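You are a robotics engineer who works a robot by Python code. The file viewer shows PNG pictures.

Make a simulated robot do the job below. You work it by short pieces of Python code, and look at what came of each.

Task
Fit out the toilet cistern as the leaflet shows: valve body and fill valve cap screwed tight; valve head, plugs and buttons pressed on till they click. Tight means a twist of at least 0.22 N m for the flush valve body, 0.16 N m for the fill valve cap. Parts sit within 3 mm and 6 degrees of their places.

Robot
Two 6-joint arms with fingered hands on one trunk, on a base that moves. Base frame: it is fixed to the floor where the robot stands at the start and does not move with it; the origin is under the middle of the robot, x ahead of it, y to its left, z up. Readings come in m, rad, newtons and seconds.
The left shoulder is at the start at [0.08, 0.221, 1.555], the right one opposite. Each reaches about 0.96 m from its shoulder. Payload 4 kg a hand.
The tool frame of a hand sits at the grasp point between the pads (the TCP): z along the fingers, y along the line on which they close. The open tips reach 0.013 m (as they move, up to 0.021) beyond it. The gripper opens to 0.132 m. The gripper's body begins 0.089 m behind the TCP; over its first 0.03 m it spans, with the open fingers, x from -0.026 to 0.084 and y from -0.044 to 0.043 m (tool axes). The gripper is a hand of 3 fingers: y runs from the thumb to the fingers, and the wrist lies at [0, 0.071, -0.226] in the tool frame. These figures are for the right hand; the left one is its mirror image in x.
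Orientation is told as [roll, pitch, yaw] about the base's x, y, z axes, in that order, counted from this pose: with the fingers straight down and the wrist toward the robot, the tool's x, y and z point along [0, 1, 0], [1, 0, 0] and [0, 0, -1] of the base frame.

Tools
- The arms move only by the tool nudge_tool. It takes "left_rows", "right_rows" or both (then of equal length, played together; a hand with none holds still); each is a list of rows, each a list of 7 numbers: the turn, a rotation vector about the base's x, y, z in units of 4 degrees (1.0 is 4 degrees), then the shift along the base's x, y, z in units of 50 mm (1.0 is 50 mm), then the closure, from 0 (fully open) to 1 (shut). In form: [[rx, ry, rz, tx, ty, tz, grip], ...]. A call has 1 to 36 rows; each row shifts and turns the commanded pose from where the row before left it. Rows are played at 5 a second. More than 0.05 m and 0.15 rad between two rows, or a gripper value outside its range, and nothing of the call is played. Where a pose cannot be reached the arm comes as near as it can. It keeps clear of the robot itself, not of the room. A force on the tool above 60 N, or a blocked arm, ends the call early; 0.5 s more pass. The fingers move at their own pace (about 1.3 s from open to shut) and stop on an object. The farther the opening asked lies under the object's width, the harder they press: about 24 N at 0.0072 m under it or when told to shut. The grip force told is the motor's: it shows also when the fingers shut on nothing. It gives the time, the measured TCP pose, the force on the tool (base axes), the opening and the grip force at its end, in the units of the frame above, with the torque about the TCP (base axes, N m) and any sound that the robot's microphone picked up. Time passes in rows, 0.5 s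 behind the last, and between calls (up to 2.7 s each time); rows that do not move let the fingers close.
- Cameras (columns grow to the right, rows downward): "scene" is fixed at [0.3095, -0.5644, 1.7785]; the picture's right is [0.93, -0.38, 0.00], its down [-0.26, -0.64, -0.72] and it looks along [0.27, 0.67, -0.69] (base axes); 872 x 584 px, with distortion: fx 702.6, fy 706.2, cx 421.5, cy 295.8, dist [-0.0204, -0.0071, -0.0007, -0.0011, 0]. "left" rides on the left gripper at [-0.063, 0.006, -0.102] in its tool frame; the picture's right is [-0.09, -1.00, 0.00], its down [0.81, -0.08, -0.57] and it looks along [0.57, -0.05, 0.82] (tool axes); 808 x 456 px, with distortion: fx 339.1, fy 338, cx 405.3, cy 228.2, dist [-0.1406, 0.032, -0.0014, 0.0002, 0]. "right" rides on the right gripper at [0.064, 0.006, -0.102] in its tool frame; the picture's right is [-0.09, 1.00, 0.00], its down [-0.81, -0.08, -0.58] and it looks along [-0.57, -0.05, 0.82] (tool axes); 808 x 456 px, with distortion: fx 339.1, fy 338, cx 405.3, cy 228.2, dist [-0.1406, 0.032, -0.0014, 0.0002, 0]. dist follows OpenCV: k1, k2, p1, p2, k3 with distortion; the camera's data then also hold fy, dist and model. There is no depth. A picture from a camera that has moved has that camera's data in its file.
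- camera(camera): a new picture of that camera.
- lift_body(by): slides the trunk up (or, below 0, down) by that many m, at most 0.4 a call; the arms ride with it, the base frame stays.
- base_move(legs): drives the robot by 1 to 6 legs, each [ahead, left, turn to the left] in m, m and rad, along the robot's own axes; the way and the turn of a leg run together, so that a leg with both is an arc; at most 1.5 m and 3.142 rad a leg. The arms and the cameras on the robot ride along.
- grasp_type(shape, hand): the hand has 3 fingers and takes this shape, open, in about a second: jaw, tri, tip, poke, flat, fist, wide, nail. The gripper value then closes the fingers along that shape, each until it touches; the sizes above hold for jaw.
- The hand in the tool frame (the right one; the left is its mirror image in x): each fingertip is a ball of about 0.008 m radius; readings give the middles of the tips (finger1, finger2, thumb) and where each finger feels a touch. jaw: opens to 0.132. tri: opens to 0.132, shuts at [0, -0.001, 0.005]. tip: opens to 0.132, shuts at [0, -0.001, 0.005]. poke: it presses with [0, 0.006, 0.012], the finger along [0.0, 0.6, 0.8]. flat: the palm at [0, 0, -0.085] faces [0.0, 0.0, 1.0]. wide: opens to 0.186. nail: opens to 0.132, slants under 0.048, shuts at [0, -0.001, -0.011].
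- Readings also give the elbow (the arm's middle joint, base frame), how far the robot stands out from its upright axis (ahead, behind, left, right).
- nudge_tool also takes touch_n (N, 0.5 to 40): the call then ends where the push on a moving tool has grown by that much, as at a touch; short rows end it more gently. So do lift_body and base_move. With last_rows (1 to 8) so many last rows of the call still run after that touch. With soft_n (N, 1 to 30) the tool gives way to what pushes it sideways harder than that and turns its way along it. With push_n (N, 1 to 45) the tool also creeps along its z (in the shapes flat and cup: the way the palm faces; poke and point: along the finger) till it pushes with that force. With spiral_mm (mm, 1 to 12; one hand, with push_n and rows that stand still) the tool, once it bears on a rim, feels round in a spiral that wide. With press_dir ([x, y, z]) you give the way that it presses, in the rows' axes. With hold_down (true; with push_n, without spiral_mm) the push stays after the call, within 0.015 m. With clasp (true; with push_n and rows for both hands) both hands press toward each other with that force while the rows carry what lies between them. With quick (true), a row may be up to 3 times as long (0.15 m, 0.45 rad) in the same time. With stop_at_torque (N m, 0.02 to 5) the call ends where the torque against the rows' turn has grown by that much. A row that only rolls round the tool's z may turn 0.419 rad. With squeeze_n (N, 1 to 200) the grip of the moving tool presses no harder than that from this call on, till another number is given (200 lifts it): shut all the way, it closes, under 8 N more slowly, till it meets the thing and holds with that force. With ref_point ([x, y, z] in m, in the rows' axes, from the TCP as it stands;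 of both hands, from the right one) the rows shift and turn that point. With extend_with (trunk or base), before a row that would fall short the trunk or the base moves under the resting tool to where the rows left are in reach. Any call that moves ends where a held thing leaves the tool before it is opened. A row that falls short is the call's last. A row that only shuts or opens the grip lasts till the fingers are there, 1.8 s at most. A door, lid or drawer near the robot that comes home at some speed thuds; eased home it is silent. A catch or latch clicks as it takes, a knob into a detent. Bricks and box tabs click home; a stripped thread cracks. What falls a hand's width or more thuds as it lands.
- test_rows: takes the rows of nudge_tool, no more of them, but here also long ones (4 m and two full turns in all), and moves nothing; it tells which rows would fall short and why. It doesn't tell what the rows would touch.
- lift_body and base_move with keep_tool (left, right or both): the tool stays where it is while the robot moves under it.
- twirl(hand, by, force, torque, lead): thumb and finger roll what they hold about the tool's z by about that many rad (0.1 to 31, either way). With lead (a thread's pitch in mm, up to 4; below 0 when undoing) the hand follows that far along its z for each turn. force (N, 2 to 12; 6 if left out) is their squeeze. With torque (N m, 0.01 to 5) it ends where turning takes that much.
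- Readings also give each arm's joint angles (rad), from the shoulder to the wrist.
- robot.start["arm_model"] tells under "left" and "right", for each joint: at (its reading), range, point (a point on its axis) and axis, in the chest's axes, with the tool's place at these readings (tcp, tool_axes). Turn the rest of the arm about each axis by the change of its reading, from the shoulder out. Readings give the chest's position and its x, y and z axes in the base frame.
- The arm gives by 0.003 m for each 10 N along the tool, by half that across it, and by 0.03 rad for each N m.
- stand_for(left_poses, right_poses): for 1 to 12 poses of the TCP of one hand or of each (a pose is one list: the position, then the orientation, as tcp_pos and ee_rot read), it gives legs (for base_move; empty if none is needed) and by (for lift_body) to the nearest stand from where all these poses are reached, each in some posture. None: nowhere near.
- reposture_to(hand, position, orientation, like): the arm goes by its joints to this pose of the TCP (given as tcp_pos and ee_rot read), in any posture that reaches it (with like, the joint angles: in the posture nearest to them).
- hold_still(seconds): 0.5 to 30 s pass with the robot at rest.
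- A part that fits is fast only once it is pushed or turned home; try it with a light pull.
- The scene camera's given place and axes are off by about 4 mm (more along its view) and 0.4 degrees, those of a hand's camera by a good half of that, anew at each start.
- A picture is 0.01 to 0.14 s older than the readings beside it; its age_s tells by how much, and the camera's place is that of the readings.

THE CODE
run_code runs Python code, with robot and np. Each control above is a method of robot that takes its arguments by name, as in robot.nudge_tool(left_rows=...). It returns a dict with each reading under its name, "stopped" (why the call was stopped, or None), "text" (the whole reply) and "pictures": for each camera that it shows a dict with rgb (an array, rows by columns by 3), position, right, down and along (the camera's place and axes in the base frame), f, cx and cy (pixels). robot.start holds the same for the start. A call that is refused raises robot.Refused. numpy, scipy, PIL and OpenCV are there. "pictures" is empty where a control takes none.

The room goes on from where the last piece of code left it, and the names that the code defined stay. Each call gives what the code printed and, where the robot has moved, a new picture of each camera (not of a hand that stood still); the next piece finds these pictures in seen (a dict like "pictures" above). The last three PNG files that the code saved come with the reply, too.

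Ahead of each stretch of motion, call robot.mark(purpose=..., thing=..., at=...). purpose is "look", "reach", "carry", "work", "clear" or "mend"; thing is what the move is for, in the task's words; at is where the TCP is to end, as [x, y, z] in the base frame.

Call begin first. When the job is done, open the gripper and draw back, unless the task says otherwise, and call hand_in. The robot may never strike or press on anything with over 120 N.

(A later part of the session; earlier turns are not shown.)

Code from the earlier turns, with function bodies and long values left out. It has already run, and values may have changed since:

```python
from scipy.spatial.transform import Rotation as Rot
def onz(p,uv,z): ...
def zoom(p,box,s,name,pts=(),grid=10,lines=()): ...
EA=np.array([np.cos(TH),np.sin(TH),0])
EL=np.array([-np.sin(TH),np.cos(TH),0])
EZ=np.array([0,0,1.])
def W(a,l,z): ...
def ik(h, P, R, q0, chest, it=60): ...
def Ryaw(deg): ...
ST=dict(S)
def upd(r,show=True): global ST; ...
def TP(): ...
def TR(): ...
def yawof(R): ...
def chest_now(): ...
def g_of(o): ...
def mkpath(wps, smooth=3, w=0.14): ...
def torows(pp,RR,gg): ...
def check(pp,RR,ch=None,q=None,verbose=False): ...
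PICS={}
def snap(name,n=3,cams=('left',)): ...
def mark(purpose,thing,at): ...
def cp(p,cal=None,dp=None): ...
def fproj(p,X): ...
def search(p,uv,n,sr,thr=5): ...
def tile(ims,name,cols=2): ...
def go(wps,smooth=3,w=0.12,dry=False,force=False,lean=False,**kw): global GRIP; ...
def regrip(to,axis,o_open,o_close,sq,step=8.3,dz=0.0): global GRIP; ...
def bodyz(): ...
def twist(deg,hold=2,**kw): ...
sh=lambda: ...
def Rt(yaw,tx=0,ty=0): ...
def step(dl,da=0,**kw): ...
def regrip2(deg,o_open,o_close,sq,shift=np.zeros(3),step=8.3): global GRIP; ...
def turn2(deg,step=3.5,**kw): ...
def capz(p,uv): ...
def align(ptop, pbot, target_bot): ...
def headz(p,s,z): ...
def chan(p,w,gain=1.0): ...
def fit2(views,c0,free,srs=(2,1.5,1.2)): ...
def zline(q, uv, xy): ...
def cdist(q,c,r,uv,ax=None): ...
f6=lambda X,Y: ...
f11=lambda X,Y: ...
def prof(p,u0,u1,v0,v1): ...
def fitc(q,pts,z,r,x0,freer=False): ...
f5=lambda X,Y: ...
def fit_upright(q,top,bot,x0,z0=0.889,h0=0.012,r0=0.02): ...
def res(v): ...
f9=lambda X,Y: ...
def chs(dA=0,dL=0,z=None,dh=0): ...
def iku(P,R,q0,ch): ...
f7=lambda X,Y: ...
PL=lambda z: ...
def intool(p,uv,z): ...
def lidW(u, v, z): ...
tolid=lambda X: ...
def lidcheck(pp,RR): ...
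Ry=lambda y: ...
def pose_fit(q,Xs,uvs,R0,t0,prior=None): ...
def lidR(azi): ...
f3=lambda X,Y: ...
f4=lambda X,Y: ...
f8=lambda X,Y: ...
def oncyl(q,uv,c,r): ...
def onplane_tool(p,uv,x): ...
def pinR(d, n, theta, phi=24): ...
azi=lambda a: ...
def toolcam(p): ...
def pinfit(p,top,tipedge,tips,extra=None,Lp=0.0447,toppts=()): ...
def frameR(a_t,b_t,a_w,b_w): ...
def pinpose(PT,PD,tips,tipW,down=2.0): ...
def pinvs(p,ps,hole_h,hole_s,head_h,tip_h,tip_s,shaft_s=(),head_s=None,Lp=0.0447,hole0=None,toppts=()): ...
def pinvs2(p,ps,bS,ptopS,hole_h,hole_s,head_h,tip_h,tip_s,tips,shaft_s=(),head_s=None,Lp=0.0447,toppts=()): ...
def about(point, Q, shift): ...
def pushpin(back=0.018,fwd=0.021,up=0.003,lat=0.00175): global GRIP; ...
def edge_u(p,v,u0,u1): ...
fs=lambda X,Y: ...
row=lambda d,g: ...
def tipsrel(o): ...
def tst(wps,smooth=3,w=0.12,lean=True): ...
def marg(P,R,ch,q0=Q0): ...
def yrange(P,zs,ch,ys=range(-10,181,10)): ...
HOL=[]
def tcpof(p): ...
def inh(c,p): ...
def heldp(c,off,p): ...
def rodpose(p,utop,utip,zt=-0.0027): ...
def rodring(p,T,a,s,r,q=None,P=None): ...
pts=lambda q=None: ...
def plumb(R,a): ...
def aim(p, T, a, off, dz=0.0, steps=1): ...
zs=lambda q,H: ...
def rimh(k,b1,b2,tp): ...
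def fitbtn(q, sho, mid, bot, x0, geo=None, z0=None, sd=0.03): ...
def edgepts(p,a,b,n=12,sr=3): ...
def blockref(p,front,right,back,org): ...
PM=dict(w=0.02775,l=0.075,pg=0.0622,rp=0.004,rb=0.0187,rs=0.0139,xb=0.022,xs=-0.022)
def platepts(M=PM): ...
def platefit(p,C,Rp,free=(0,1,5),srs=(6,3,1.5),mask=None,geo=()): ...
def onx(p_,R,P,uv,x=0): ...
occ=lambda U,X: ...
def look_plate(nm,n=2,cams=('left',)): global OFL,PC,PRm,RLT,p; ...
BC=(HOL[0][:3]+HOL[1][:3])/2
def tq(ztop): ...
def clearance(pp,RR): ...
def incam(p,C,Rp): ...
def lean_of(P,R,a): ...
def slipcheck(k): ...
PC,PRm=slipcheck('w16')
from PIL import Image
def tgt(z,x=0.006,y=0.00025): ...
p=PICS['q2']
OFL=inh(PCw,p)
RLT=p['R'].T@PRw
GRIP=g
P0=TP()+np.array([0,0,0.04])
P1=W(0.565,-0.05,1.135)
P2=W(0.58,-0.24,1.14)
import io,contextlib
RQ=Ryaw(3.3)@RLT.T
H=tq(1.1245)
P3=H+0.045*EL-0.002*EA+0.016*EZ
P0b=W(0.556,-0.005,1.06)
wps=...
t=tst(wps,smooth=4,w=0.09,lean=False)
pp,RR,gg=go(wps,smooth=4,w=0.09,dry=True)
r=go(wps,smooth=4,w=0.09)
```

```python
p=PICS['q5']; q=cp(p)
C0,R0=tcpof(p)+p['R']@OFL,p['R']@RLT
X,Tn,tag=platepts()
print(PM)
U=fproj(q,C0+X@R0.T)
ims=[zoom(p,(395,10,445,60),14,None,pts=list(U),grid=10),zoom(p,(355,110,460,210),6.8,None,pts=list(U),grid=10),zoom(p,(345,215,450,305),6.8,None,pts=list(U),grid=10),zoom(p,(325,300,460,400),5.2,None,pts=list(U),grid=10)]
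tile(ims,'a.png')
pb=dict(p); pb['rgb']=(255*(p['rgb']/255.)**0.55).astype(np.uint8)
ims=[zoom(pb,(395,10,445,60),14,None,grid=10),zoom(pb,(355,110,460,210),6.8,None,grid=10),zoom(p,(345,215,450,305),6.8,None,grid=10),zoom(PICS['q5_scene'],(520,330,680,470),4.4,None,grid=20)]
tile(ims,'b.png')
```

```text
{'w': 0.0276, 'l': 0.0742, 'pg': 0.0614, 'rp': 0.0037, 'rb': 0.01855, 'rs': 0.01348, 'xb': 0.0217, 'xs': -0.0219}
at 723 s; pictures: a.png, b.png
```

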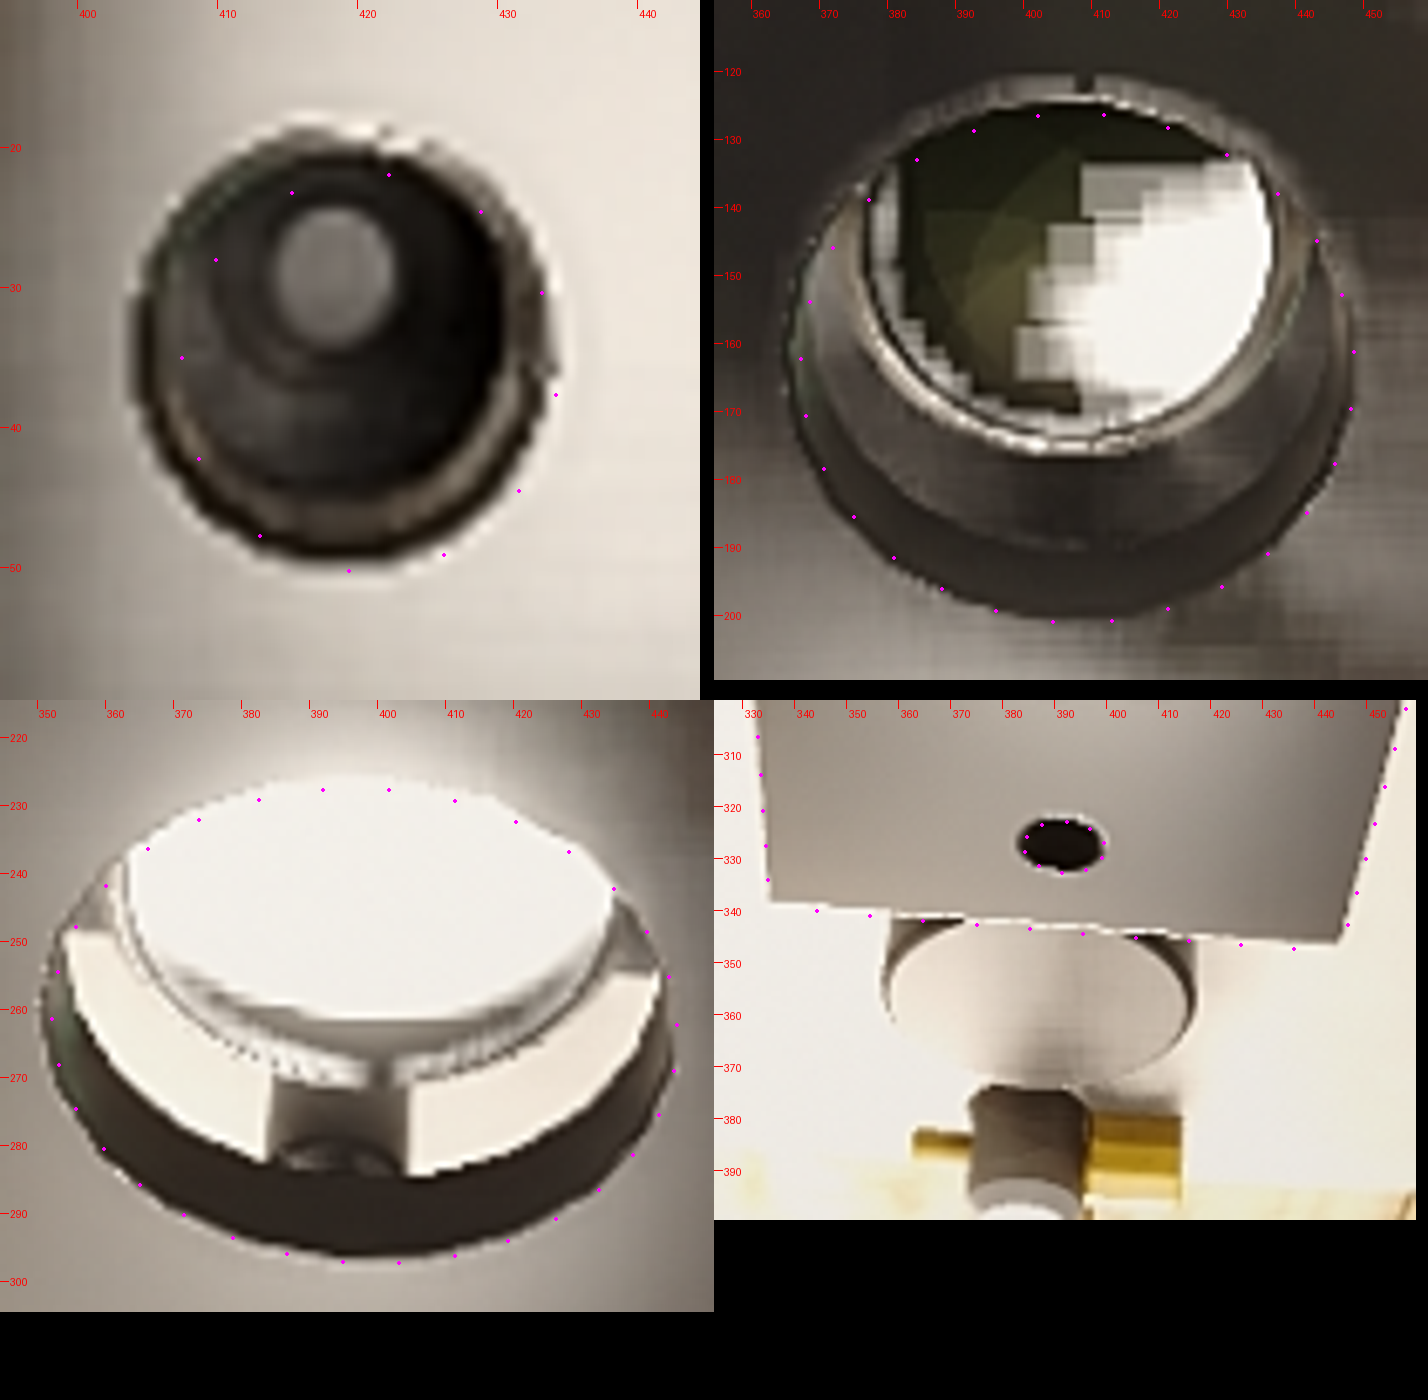

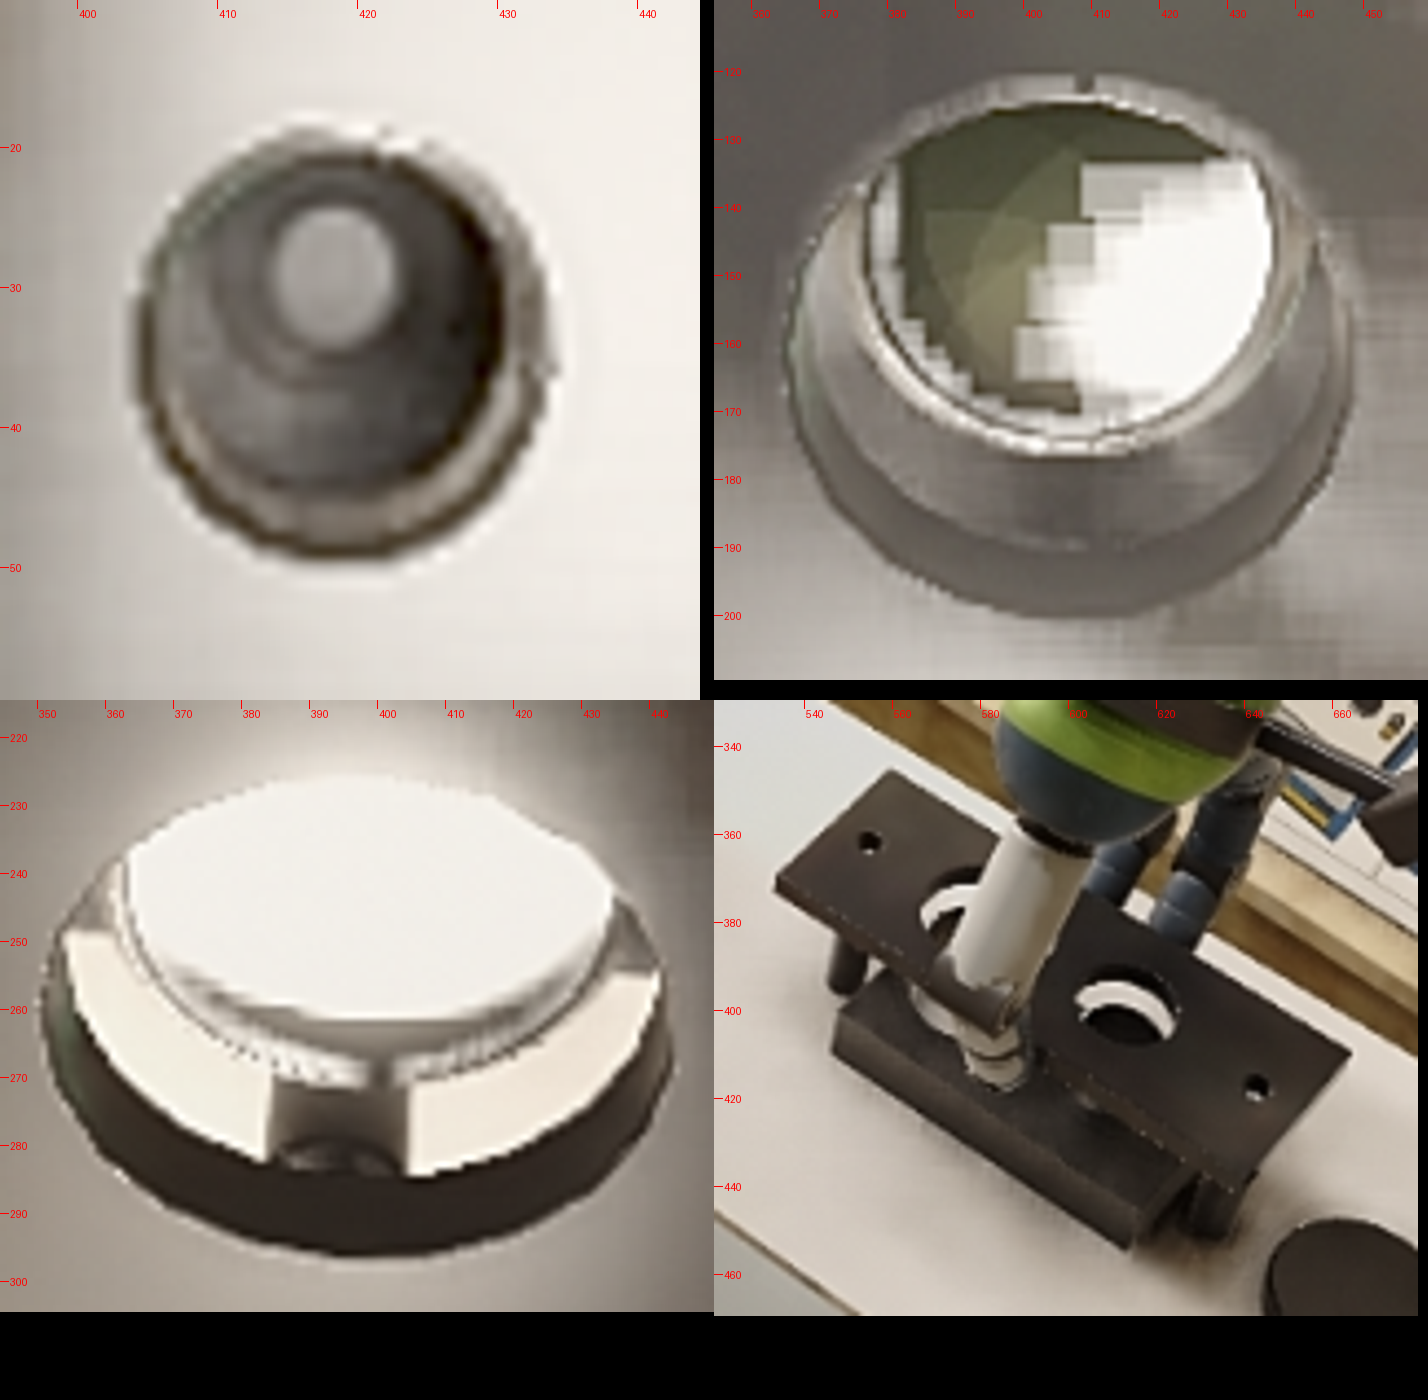

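```python
C,Rp,_=platefit(p,C0,R0,free=(0,1,2,5),srs=(3,2,1.5),mask=occ)
C2,Rp2,_=platefit(p,C,Rp,free=(0,1,2,3,4,5),srs=(2,1.5),mask=occ)
print('tilt world',Rot.from_matrix(Ryaw(yawof(Rp)).T@Rp).as_rotvec(degrees=True).round(2),Rot.from_matrix(Ryaw(yawof(Rp2)).T@Rp2).as_rotvec(degrees=True).round(2))
def rel(X,C=C,Rp=Rp): return (((X-C)@Ryaw(yawof(Rp)))*1e3).round(2)
print('near hole centre',rel(onz(q,np.array([[418.8,34.4]]),C[2])))
for z in (1.1035,1.1045,1.1055): print('peg tip',z,rel(onz(q,np.array([[418.3,29.2]]),z)))
for z in (1.085,1.09): print('far peg sides',z,rel(onz(q,np.array([[384.4,277],[404.5,278]]),z)))
print('BC',rel(BC),'HOL',rel(np.r_[HOL[0][:2],1.11]),rel(np.r_[HOL[1][:2],1.11]))
```

```text
plate [ 0.5991 -0.398   1.1255] yaw 3.20 n 131 med 0.29 in hand [6.1 0.5 1.4] [ 1.38  0.41 -0.16] {}
plate [ 0.5992 -0.398   1.1255] yaw 3.23 n 130 med 0.28 in hand [6.1 0.6 1.4] [ 2.29  0.32 -0.19] {}
tilt world [0.18 0.24 0.  ] [1.09 0.15 0.  ]
near hole centre [[-61.85   0.06   0.  ]]
peg tip 1.1035 [[-62.01  -0.    22.01]]
peg tip 1.1045 [[-62.06   0.01  21.01]]
peg tip 1.1055 [[-62.11   0.03  20.01]]
far peg sides 1.085 [[67.27  5.94 40.51]
 [66.8  -5.72 40.51]]
far peg sides 1.09 [[62.57  5.8  35.51]
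 [62.1  -5.46 35.51]]
BC [-1.16 -0.78 41.41] HOL [20.6  -0.75 15.51] [-22.92  -0.8   15.51]
at 723 s; pictures: none, as the robot has not moved
```

```python
ims=[]
for nm,cx,r_,a0,a1 in (('small',-0.0219,0.0129,-85,85),('big',0.0217,0.01775,-80,80)):
    c=C+Ryaw(yawof(Rp))@np.array([cx,0,0]); c[2]=1.109
    t=np.radians(np.linspace(a0,a1,35)); Rw=Ryaw(yawof(Rp))
    for sr in (3,1.5):
        Xc=c+r_*np.c_[np.cos(t),np.sin(t),0*t]@Rw.T; Xo=c+(r_+1e-4)*np.c_[np.cos(t),np.sin(t),0*t]@Rw.T
        U=fproj(q,Xc); n=fproj(q,Xo)-U; n/=np.linalg.norm(n,axis=1)[:,None]
        u_,ok=search(p,U,n,sr)
        f,sd=fitc(q,u_[ok],1.109,r_,c); f2,sd2=fitc(q,u_[ok],1.109,r_,c,True); c=f[:3]
    print(nm,rel(f[:3]),sd,'free r',rel(f2[:3]),f2[3],sd2)
    ims.append(zoom(p,(U[:,0].min()-15,U[:,1].min()-25,U[:,0].max()+15,U[:,1].max()+15),7,None,pts=list(u_[ok])))
tile(ims,'a.png')
```

```text
small [-22.6    0.01  16.51] 0.35941096812405954 free r [-22.63   0.01  16.51] 0.012926524436410826 0.35866230519863157
big [22.41 -0.28 16.51] 0.5789208921706038 free r [22.87 -0.27 16.51] 0.017409673004195304 0.5269014586190452
at 723 s; pictures: a.png
```

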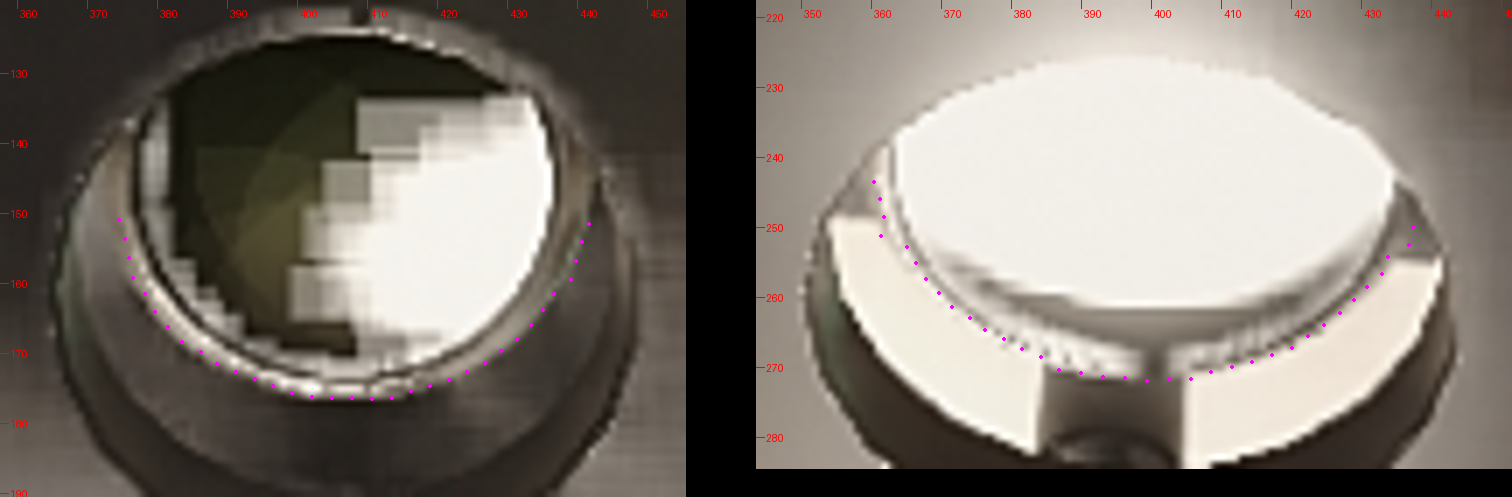

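```python
dx=Ryaw(yawof(Rp))@np.array([-0.0004,0,0])
rows=[row(dx/2+np.array([0,0,-0.002]),GRIP)]*2+[row([0,0,-0.0015],GRIP)]*13
print(robot.test_rows(left_rows=rows)['text'][:60])
mark('carry','plate: set it over the buttons onto its pegs',tq(1.105))
r=upd(robot.nudge_tool(left_rows=rows,touch_n=3))
print(r.get('left_touch'))
snap('q6',3,cams=('left','scene')); Cq,Rq=slipcheck('q6')
Image.fromarray(PICS['q6']['rgb']).resize((1616,912),Image.LANCZOS).save('a.png')
zoom(PICS['q6_scene'],(520,330,680,480),7,'b.png',grid=20)
```

```text
every row is in reach
left fingertips at the last pose, as n
t 726.1 stop stopped in row 14 (left hand): the force on the tool changed by as much as was asked; the commanded pose now lies on the row's line, as far along as the tool got | AL [ 0.6    -0.4053  1.1087] rp -0.1 -1.2 yaw 3.0 F [-1.2, 0.2, 0.8] M [-0.03, 0.0, -0.02] open 0.0517 gf 10.2 q [-0.11  0.9   0.    0.66  0.57 -1.93  1.04] chz 1.584
   > left_touch: [[-0.0122, 0.0284, 0.0054], [0.0106, 0.0279, 0.005], [0.0007, -0.0281, 0.0043]]
   > left joints allow a turn about the tool's z of: [0.349, -1.92]
   > stopped in row 14 (left hand): the force on the tool changed by as much as was asked; the commanded pose now lies on the row's line, as far along as the tool got
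[[-0.0122, 0.0284, 0.0054], [0.0106, 0.0279, 0.005], [0.0007, -0.0281, 0.0043]]
plate [ 0.6003 -0.3987  1.1071] yaw 3.22 n 118 med 0.23 in hand [6.1 0.3 1.1] [ 1.7   0.06 -0.24] {}
q6 shift [ 0.01  0.   -0.09] turn [ 0.51 -0.3  -0.11]
at 726 s; pictures: scene, left, a.png, b.png
```

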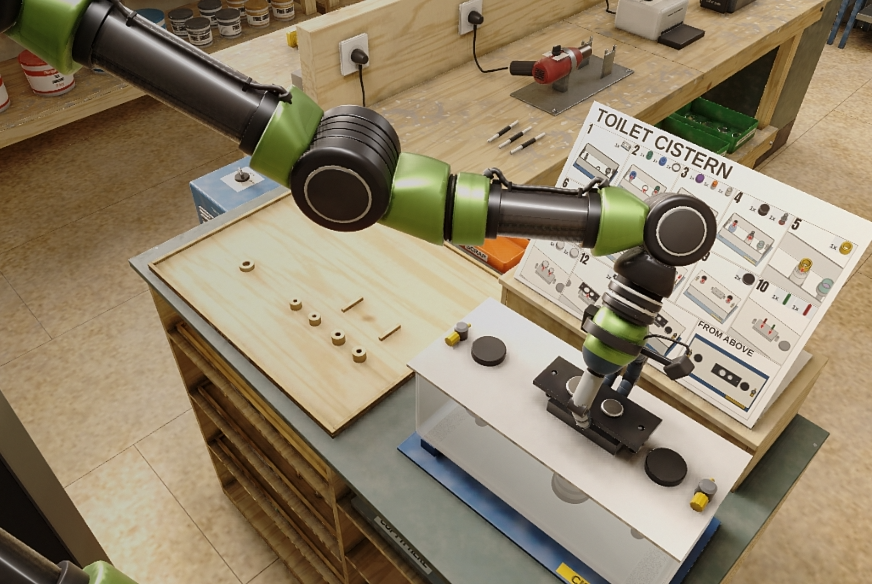

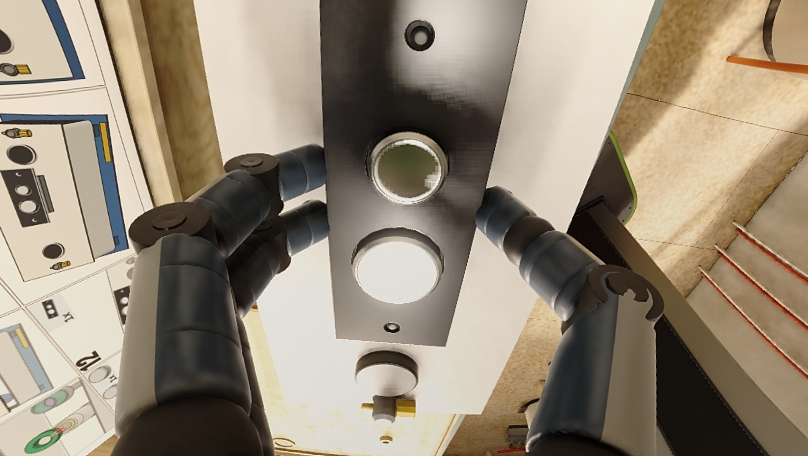

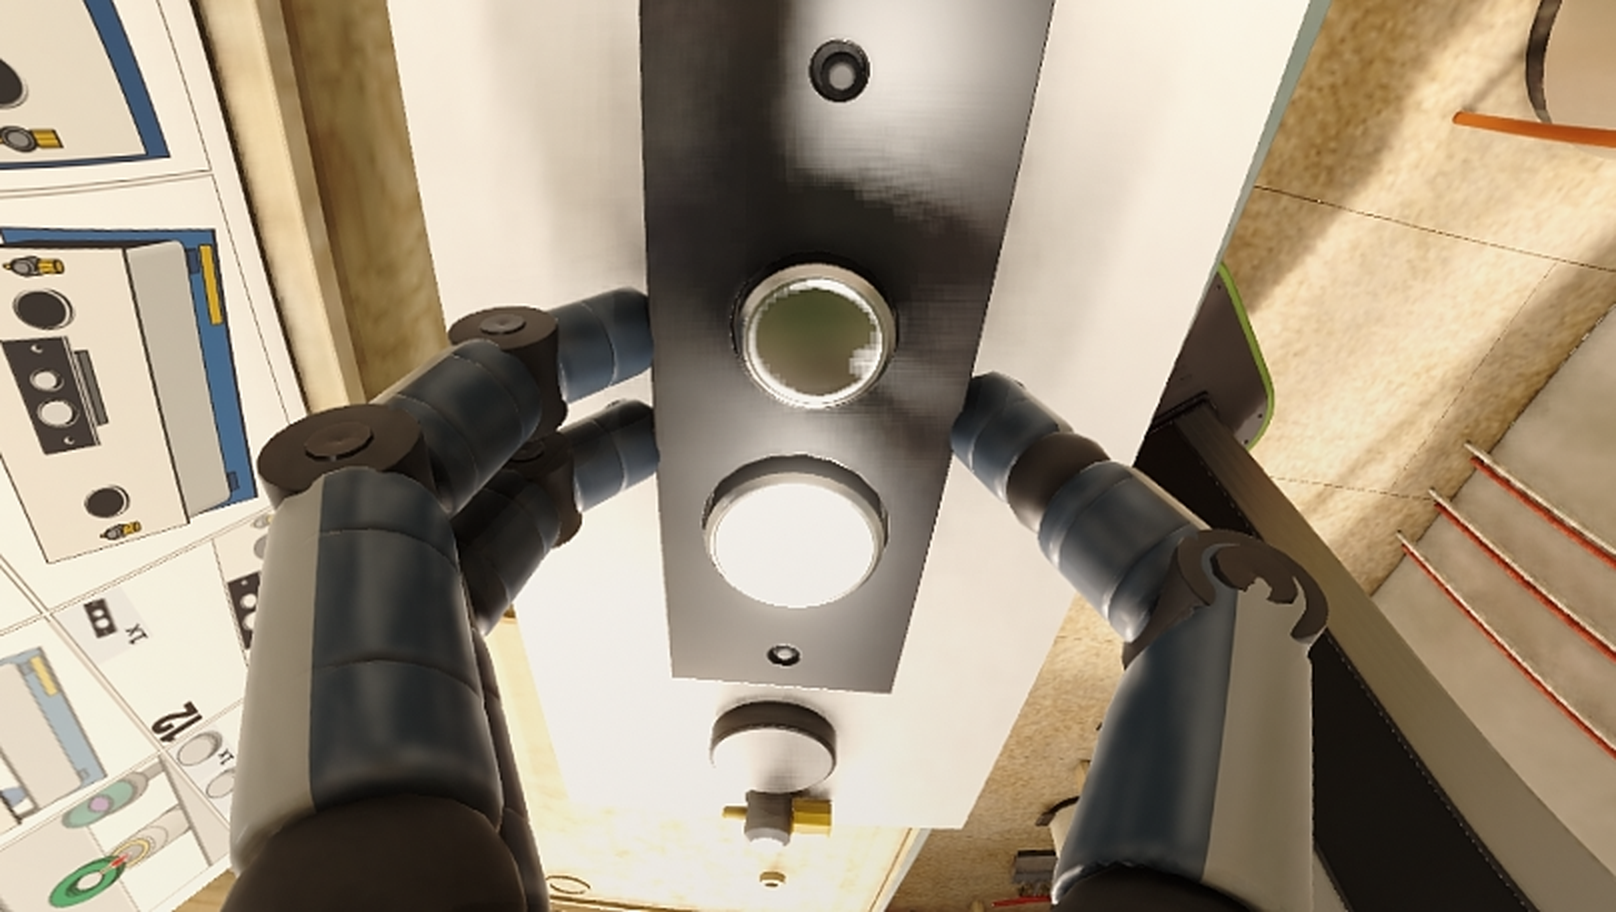

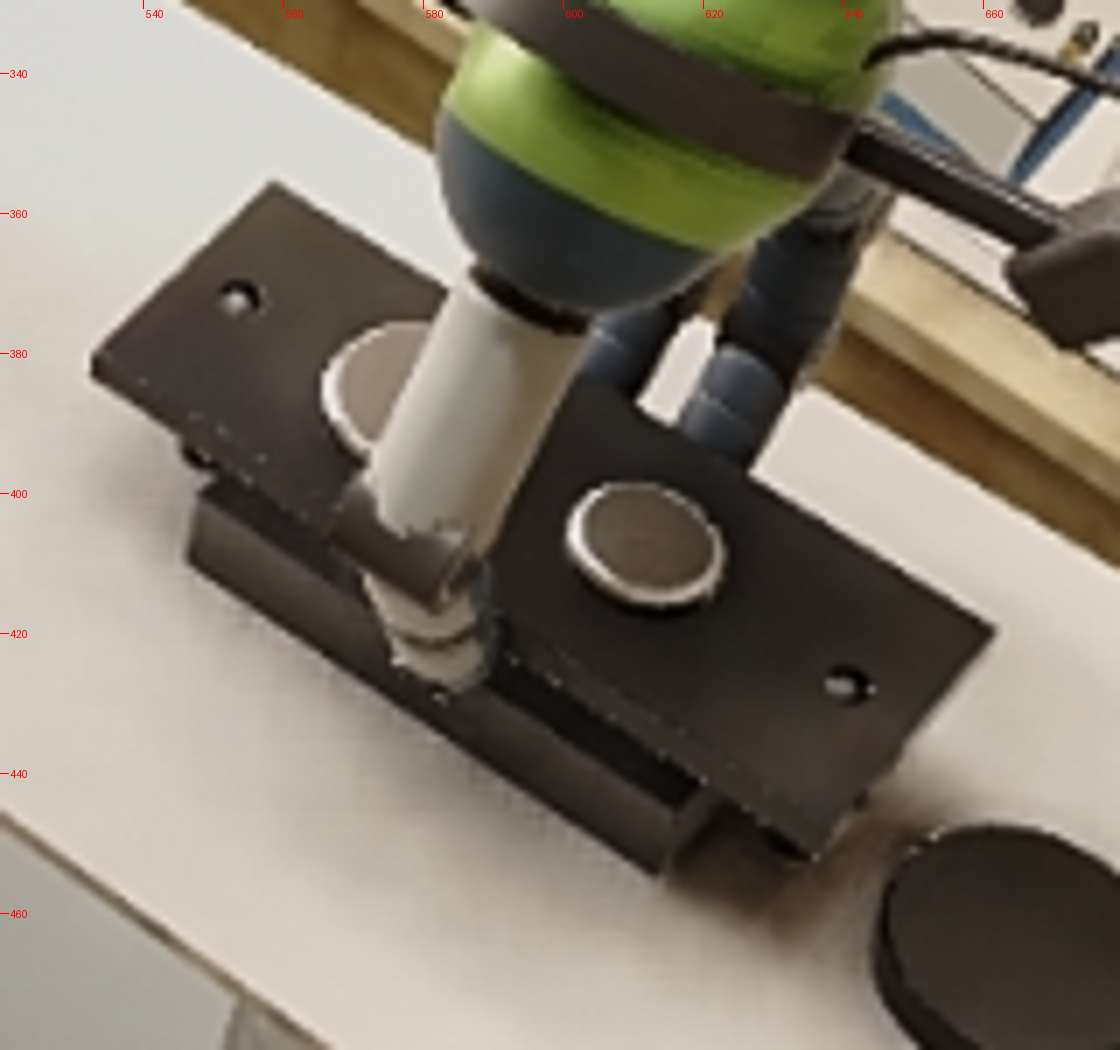

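```python
p=PICS['q6']; q=cp(p); C,Rp=Cq,Rq
pb=dict(p); pb['rgb']=(255*(p['rgb']/255.)**0.6).astype(np.uint8)
ims=[zoom(pb,(395,10,445,60),14,None,grid=10),zoom(pb,(355,115,460,215),6.8,None,grid=10),zoom(p,(345,215,450,315),6.8,None,grid=10),zoom(pb,(375,312,410,343),20,None,grid=10)]
tile(ims,'a.png')
for z in (0,0.001,0.002,0.003,0.004):
    print(z,[fproj(q,(C+Rp@np.array([s*0.0616,0,z]))[None]).round(1) for s in (-1,1)])
print(Rot.from_matrix(Ryaw(yawof(Rp)).T@Rp).as_rotvec(degrees=True).round(2))
```

```text
0 [array([[419.2,  34.7]]), array([[391.6, 327. ]])]
0.001 [array([[419.2,  34.4]]), array([[391.8, 325.3]])]
0.002 [array([[419.1,  34.1]]), array([[391.9, 323.7]])]
0.003 [array([[419.1,  33.9]]), array([[392., 322.]])]
0.004 [array([[419.1,  33.6]]), array([[392.2, 320.4]])]
[0.5  0.01 0.  ]
at 726 s; pictures: a.png
```

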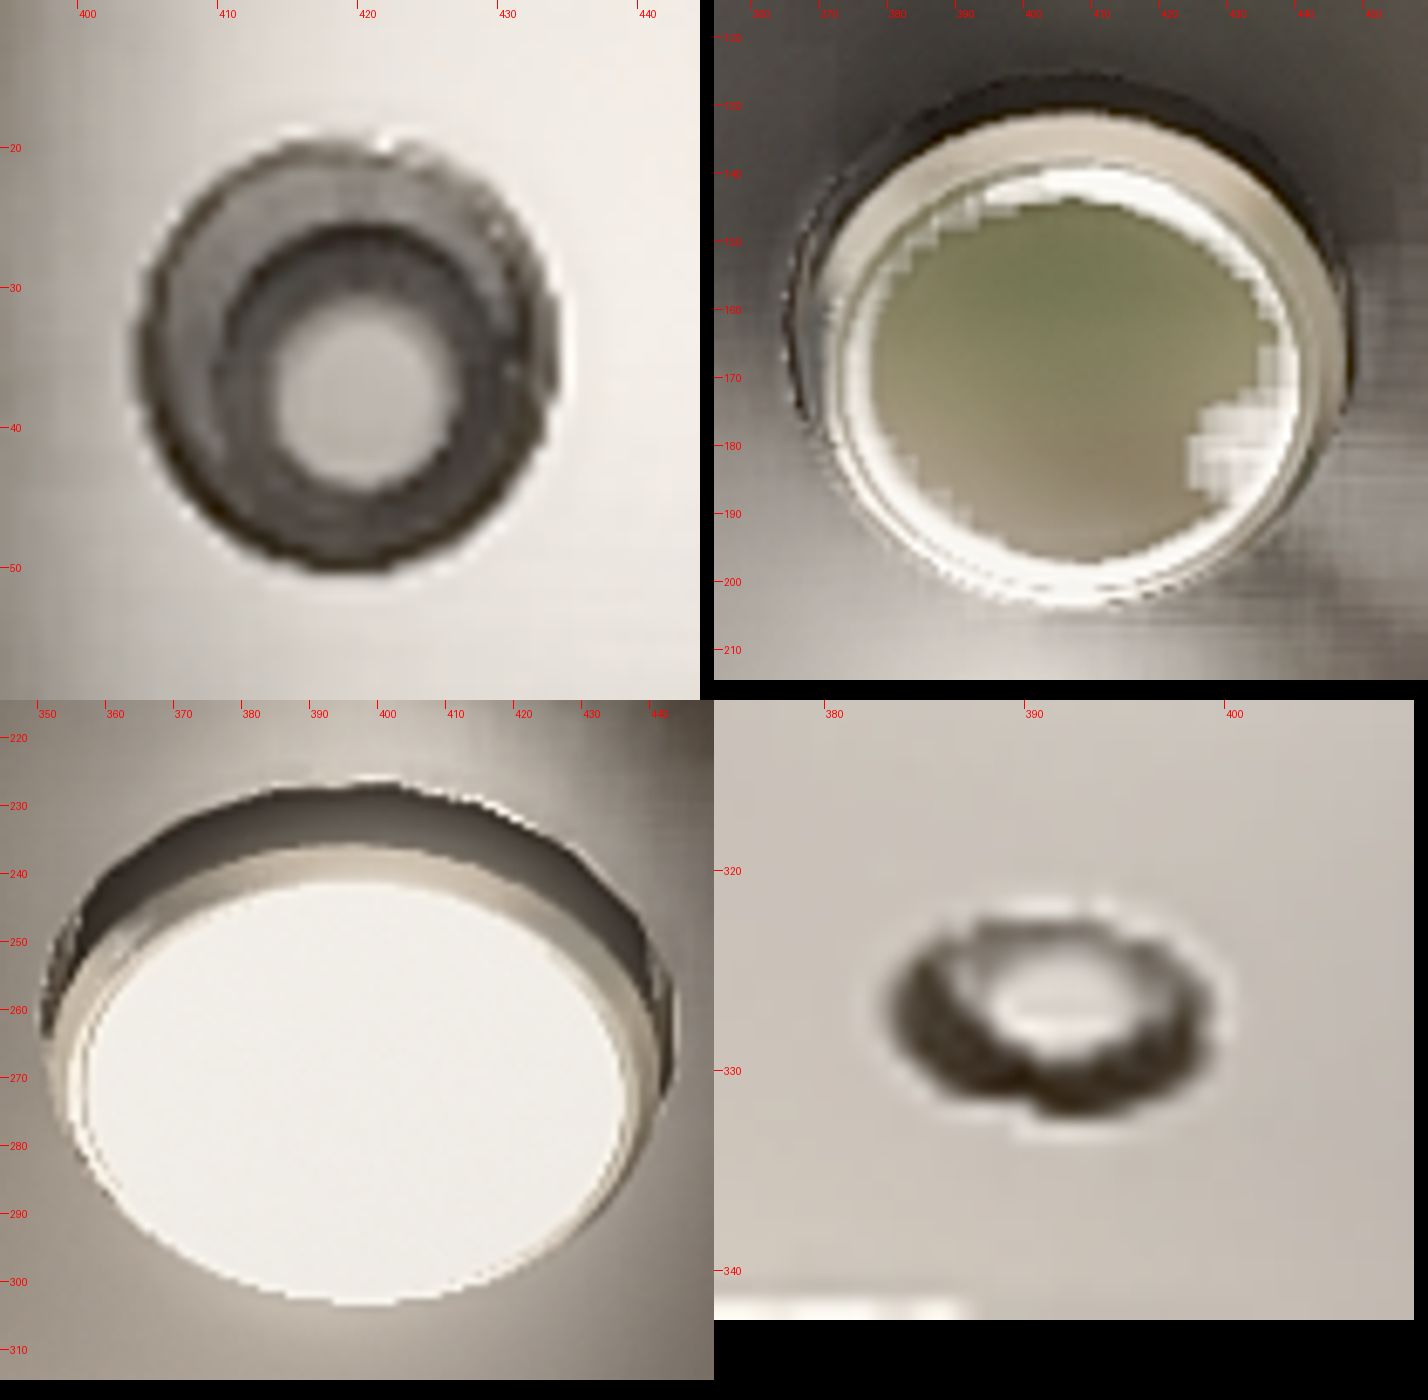

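```python
Cs,Rs_=C.copy(),Rp.copy()
g=g_of(0.08)
Pup=TP()+np.array([0,0,0.035])-0.004*EA
Rup=lean_of(Pup,TR(),4)
pp,RR,gg=mkpath([(Pup,Rup,g,0.012)],smooth=2,w=0.09)
rows=[[0,0,0,0,0,0,g]]+torows(pp,RR,np.full(len(pp),g))
t=robot.test_rows(left_rows=rows)['text']; print(t[:200]); check(pp,RR)
assert 'every row' in t
mark('clear','plate',Pup)
r=upd(robot.nudge_tool(left_rows=rows)); GRIP=g
snap('q7',3,cams=('left','scene'))
Image.fromarray(PICS['q7']['rgb']).resize((1616,912),Image.LANCZOS).save('a.png')
zoom(PICS['q7_scene'],(520,330,680,480),7,'b.png',grid=20)
```

```text
left hand would fall short: row 5 (row 5: joint 5 at its end (1 is at the shoulder); short by 0.003 m and 0.0 rad; no clear posture reaches the last pose from here; it does with the base 0.212 m ahead
rows 4 bad [4] qmin [-0.11  0.82  0.    0.6   0.57 -2.01  1.03] qmax [-0.11  0.92  0.    0.91  0.61 -1.91  1.11] elbow zmin 1.356
Traceback (most recent call last):
  File "code323", line 8, in <module>
    assert 'every row' in t
           ^^^^^^^^^^^^^^^^
AssertionError
at 726 s; pictures: scene
```

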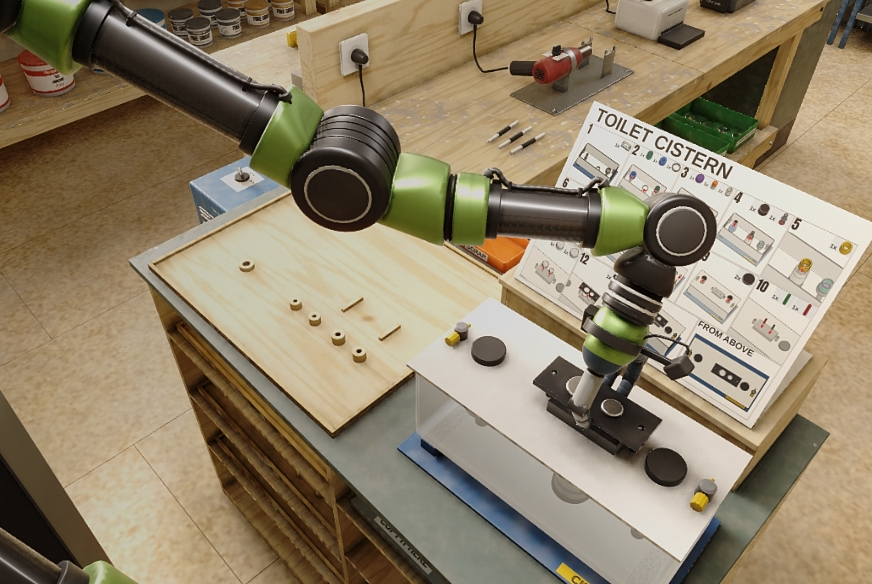

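```python
for ln in (7,9,11):
    Pup=TP()+np.array([0,0,0.035])-0.002*EA
    Rup=lean_of(Pup,TR(),ln)
    pp,RR,gg=mkpath([(TP()+np.array([0,0,0.012]),None,g,0.012),(Pup,Rup,g,0.012)],smooth=2,w=0.07)
    rows=[[0,0,0,0,0,0,g]]+torows(pp,RR,np.full(len(pp),g))
    t=robot.test_rows(left_rows=rows)['text']; print(ln,t[:200]); bad=check(pp,RR)
    if 'every row' in t and not bad: break
assert 'every row' in t
mark('clear','plate',Pup)
r=upd(robot.nudge_tool(left_rows=rows)); GRIP=g
snap('q7',3,cams=('left','scene'))
Image.fromarray(PICS['q7']['rgb']).resize((1616,912),Image.LANCZOS).save('a.png')
zoom(PICS['q7_scene'],(520,330,680,480),7,'b.png',grid=20)
```

```text
7 every row is in reach
left fingertips at the last pose, as now bent (base frame): [[0.74, -0.154, 1.142], [0.73, -0.132, 1.14], [0.674, -0.171, 1.136]]
rows 4 bad [4] qmin [-0.11  0.78  0.    0.6   0.57 -2.01  1.03] qmax [-0.1   0.92  0.    0.99  0.61 -1.91  1.1 ] elbow zmin 1.344
9 every row is in reach
left fingertips at the last pose, as now bent (base frame): [[0.74, -0.153, 1.143], [0.731, -0.132, 1.14], [0.674, -0.171, 1.136]]
rows 5 bad [] qmin [-0.11  0.75  0.    0.6   0.57 -2.    1.03] qmax [-0.1   0.92  0.    1.04  0.61 -1.91  1.09] elbow zmin 1.335
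t 728.8 stop None | AL [ 0.5956 -0.4048  1.1429] rp -8.0 -6.0 yaw 3.4 F [-0.3, -0.2, 0.0] M [0.01, -0.01, -0.02] open 0.0785 gf 0.0 q [-0.1   0.73  0.    1.08  0.61 -2.01  1.1 ] chz 1.584
   > left joints allow a turn about the tool's z of: [0.0, -1.92]
at 729 s; pictures: scene, left, a.png, b.png
```

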